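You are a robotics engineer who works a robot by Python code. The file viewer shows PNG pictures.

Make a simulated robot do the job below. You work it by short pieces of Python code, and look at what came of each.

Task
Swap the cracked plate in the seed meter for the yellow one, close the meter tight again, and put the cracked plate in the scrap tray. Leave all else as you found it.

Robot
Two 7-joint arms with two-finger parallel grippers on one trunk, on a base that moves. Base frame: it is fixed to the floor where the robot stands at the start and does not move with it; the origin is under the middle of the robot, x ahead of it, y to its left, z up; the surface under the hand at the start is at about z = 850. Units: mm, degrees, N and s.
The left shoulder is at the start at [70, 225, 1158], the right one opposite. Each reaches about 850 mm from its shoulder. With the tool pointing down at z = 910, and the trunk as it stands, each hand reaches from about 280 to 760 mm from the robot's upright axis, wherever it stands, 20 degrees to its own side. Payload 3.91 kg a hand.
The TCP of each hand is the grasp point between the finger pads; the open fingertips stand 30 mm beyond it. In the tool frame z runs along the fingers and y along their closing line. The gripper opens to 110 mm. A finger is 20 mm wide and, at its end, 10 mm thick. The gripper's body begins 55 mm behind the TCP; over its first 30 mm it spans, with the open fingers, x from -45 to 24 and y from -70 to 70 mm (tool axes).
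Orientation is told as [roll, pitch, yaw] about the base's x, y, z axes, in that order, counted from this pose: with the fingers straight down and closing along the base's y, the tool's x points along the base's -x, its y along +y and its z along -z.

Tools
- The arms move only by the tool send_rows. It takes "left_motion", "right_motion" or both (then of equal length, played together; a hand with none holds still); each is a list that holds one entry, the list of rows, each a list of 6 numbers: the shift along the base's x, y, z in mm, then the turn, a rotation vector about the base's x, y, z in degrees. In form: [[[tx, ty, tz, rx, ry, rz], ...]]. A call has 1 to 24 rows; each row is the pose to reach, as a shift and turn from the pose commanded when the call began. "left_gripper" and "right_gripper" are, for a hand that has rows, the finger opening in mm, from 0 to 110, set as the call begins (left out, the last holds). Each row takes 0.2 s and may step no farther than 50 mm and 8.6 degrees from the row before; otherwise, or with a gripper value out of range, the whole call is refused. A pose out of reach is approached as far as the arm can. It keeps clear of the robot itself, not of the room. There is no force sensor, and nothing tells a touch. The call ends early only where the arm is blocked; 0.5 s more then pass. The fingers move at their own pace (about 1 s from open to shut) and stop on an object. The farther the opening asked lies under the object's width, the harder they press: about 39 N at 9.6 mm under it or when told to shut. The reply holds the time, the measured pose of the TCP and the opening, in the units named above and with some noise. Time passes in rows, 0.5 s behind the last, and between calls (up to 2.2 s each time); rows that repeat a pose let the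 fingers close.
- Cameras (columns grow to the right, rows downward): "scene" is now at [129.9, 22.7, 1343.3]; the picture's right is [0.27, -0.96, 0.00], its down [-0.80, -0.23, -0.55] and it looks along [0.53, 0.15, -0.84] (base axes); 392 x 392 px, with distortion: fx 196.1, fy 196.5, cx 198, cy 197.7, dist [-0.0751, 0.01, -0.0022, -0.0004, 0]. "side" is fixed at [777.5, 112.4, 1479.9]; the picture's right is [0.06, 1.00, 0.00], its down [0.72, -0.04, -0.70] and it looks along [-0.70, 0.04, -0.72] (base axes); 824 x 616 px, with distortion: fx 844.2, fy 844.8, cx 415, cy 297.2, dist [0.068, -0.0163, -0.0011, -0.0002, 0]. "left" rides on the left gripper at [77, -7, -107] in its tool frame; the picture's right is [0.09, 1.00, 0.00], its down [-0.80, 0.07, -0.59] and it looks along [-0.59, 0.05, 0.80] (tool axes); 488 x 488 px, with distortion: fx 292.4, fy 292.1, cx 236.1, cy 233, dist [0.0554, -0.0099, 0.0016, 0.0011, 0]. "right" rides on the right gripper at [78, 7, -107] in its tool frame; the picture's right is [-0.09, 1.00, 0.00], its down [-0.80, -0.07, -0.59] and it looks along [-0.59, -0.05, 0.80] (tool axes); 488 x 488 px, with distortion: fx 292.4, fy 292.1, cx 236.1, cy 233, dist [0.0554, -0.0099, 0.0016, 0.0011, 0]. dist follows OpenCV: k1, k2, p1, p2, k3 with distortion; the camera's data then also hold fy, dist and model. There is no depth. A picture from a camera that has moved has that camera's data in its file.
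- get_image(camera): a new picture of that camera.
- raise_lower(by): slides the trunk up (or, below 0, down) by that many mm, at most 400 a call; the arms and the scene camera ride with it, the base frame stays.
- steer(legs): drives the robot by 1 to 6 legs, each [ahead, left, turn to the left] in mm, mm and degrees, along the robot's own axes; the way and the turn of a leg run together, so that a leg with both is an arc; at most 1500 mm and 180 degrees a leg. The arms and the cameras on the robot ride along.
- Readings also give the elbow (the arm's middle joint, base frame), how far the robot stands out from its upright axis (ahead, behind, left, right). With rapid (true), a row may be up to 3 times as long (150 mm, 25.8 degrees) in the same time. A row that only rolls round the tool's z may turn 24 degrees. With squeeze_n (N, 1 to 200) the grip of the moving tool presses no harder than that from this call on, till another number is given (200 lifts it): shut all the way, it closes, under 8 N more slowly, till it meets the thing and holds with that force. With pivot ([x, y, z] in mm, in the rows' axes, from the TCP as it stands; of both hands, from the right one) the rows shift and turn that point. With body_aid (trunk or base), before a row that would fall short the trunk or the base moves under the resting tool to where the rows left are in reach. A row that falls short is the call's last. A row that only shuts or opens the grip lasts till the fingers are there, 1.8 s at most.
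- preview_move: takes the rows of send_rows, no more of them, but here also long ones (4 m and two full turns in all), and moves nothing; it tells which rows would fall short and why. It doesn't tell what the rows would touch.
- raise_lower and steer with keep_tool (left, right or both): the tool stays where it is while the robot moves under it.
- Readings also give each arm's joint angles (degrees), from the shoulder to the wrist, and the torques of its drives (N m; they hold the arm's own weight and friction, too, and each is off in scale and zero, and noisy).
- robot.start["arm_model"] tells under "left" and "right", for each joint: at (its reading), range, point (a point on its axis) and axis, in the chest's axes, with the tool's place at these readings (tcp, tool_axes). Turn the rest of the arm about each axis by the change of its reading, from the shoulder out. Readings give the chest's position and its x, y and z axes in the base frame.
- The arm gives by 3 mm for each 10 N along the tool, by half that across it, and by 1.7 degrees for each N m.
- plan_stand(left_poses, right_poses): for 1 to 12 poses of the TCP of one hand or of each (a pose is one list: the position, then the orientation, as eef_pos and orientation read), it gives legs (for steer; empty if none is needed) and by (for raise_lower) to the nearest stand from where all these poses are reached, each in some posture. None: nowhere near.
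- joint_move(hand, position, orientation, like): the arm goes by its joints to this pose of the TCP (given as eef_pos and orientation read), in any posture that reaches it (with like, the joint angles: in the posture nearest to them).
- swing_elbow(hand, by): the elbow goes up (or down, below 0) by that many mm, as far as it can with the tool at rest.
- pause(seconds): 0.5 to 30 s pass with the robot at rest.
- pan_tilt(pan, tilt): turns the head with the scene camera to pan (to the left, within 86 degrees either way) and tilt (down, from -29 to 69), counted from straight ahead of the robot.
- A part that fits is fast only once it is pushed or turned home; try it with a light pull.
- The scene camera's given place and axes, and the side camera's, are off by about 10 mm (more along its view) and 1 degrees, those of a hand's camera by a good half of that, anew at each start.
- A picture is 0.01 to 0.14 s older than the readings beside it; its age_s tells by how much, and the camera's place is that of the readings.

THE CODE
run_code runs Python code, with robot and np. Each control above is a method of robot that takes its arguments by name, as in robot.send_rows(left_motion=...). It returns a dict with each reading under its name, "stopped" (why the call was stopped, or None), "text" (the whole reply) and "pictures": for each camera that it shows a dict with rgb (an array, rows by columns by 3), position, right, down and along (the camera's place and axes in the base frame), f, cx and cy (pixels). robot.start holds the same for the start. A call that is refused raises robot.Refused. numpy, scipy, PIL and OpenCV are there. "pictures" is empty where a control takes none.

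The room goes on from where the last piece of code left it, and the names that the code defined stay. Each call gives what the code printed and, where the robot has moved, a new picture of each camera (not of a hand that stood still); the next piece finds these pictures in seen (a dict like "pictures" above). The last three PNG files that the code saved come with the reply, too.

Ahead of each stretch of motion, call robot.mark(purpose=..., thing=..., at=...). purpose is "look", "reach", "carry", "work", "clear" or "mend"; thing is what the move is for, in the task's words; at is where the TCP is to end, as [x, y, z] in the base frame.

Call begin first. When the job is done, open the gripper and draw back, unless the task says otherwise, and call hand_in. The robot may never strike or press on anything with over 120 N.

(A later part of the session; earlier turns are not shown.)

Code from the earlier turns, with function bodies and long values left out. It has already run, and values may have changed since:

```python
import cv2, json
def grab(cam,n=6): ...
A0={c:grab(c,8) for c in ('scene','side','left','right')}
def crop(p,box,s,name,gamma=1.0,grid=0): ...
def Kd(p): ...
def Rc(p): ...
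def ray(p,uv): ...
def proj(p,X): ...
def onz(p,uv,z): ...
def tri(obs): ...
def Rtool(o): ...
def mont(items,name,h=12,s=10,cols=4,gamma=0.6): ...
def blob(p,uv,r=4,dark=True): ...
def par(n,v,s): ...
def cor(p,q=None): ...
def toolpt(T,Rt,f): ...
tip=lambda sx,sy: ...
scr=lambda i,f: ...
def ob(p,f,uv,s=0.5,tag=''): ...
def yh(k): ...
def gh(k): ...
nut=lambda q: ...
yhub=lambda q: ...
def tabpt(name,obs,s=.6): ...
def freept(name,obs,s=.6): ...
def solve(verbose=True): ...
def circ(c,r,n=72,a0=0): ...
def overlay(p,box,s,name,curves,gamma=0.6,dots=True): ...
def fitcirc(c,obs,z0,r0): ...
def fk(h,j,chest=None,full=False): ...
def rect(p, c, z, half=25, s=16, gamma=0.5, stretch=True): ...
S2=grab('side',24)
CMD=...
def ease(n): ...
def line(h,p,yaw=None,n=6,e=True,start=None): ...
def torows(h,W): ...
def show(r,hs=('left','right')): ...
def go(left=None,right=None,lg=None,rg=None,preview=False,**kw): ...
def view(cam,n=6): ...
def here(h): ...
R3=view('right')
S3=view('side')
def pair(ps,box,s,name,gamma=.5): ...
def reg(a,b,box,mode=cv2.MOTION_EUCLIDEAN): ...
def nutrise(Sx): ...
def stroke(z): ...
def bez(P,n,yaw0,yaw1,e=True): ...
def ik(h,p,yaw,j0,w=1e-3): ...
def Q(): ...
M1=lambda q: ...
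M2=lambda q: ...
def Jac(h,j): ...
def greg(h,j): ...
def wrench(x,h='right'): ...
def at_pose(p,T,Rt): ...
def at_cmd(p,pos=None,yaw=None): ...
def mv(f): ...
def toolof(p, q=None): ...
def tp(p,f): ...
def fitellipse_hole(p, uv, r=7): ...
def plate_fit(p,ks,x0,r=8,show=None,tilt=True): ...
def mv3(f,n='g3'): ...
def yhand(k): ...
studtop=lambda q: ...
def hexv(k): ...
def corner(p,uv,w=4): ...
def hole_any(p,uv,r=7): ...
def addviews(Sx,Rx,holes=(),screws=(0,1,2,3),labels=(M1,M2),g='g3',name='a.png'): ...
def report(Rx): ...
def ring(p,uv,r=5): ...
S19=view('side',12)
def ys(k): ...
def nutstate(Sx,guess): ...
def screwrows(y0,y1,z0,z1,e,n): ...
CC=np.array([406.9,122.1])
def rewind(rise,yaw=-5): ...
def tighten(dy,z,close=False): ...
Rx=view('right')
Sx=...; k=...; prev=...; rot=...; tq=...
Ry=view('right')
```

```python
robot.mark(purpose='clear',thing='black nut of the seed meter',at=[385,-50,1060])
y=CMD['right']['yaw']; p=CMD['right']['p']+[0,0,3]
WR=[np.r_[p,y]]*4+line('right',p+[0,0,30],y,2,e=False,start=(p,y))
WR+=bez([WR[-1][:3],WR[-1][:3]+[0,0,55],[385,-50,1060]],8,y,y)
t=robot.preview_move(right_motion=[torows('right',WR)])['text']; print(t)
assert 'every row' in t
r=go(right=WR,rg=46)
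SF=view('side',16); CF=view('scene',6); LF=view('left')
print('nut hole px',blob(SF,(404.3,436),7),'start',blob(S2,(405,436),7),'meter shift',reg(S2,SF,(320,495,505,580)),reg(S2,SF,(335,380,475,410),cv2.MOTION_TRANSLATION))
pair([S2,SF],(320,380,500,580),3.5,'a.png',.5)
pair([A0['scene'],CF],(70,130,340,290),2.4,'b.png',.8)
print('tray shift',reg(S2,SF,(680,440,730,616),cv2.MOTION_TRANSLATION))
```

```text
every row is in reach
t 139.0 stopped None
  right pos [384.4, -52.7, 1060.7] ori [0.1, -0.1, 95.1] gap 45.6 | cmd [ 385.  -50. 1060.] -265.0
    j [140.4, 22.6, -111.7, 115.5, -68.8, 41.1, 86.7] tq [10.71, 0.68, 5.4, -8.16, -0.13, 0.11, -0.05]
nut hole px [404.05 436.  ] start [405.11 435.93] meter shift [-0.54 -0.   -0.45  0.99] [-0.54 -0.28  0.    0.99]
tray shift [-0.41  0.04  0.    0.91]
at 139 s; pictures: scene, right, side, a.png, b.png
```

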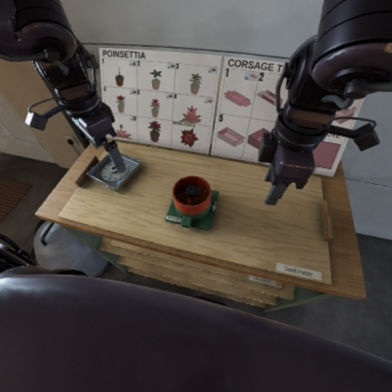

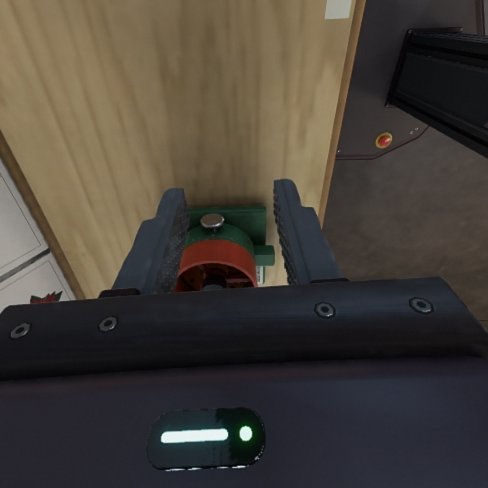

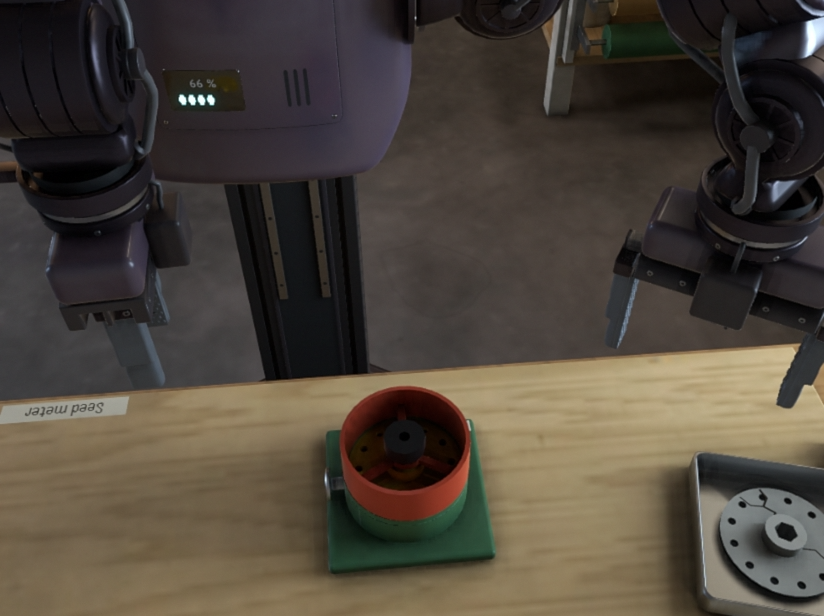

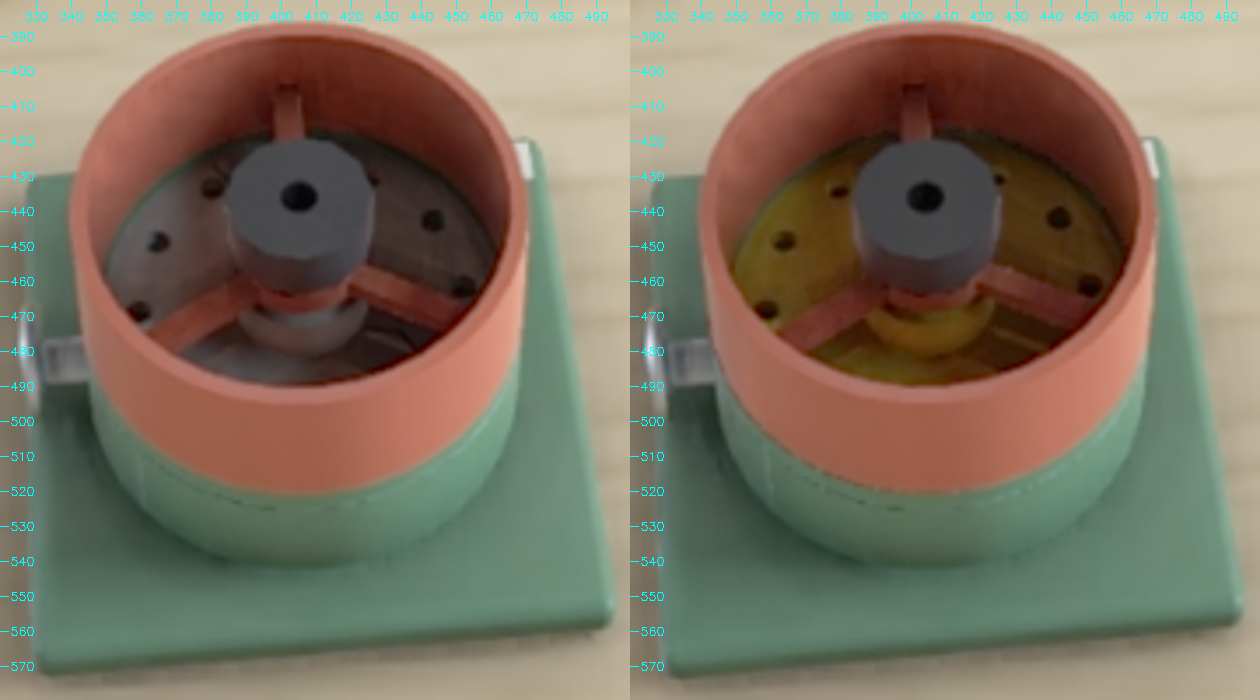

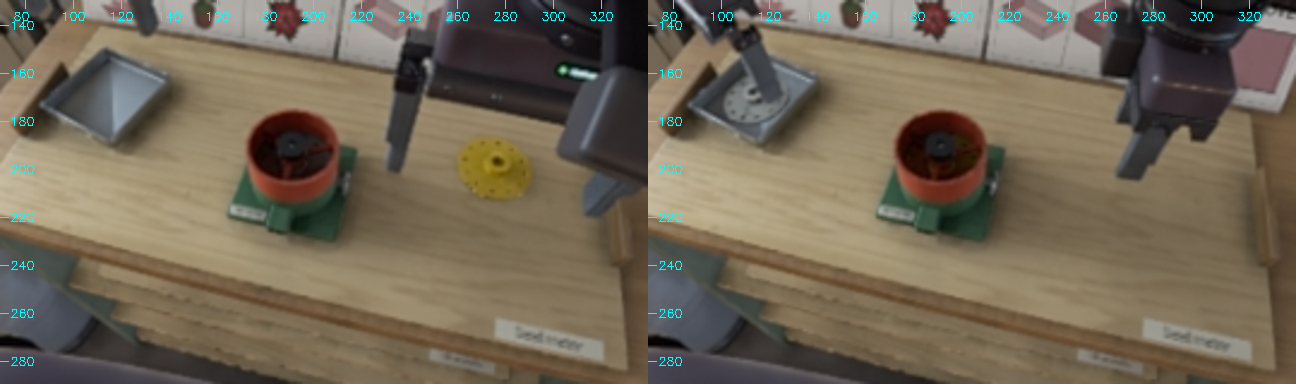

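Request:
hand_in()

```text
Handed in.
```

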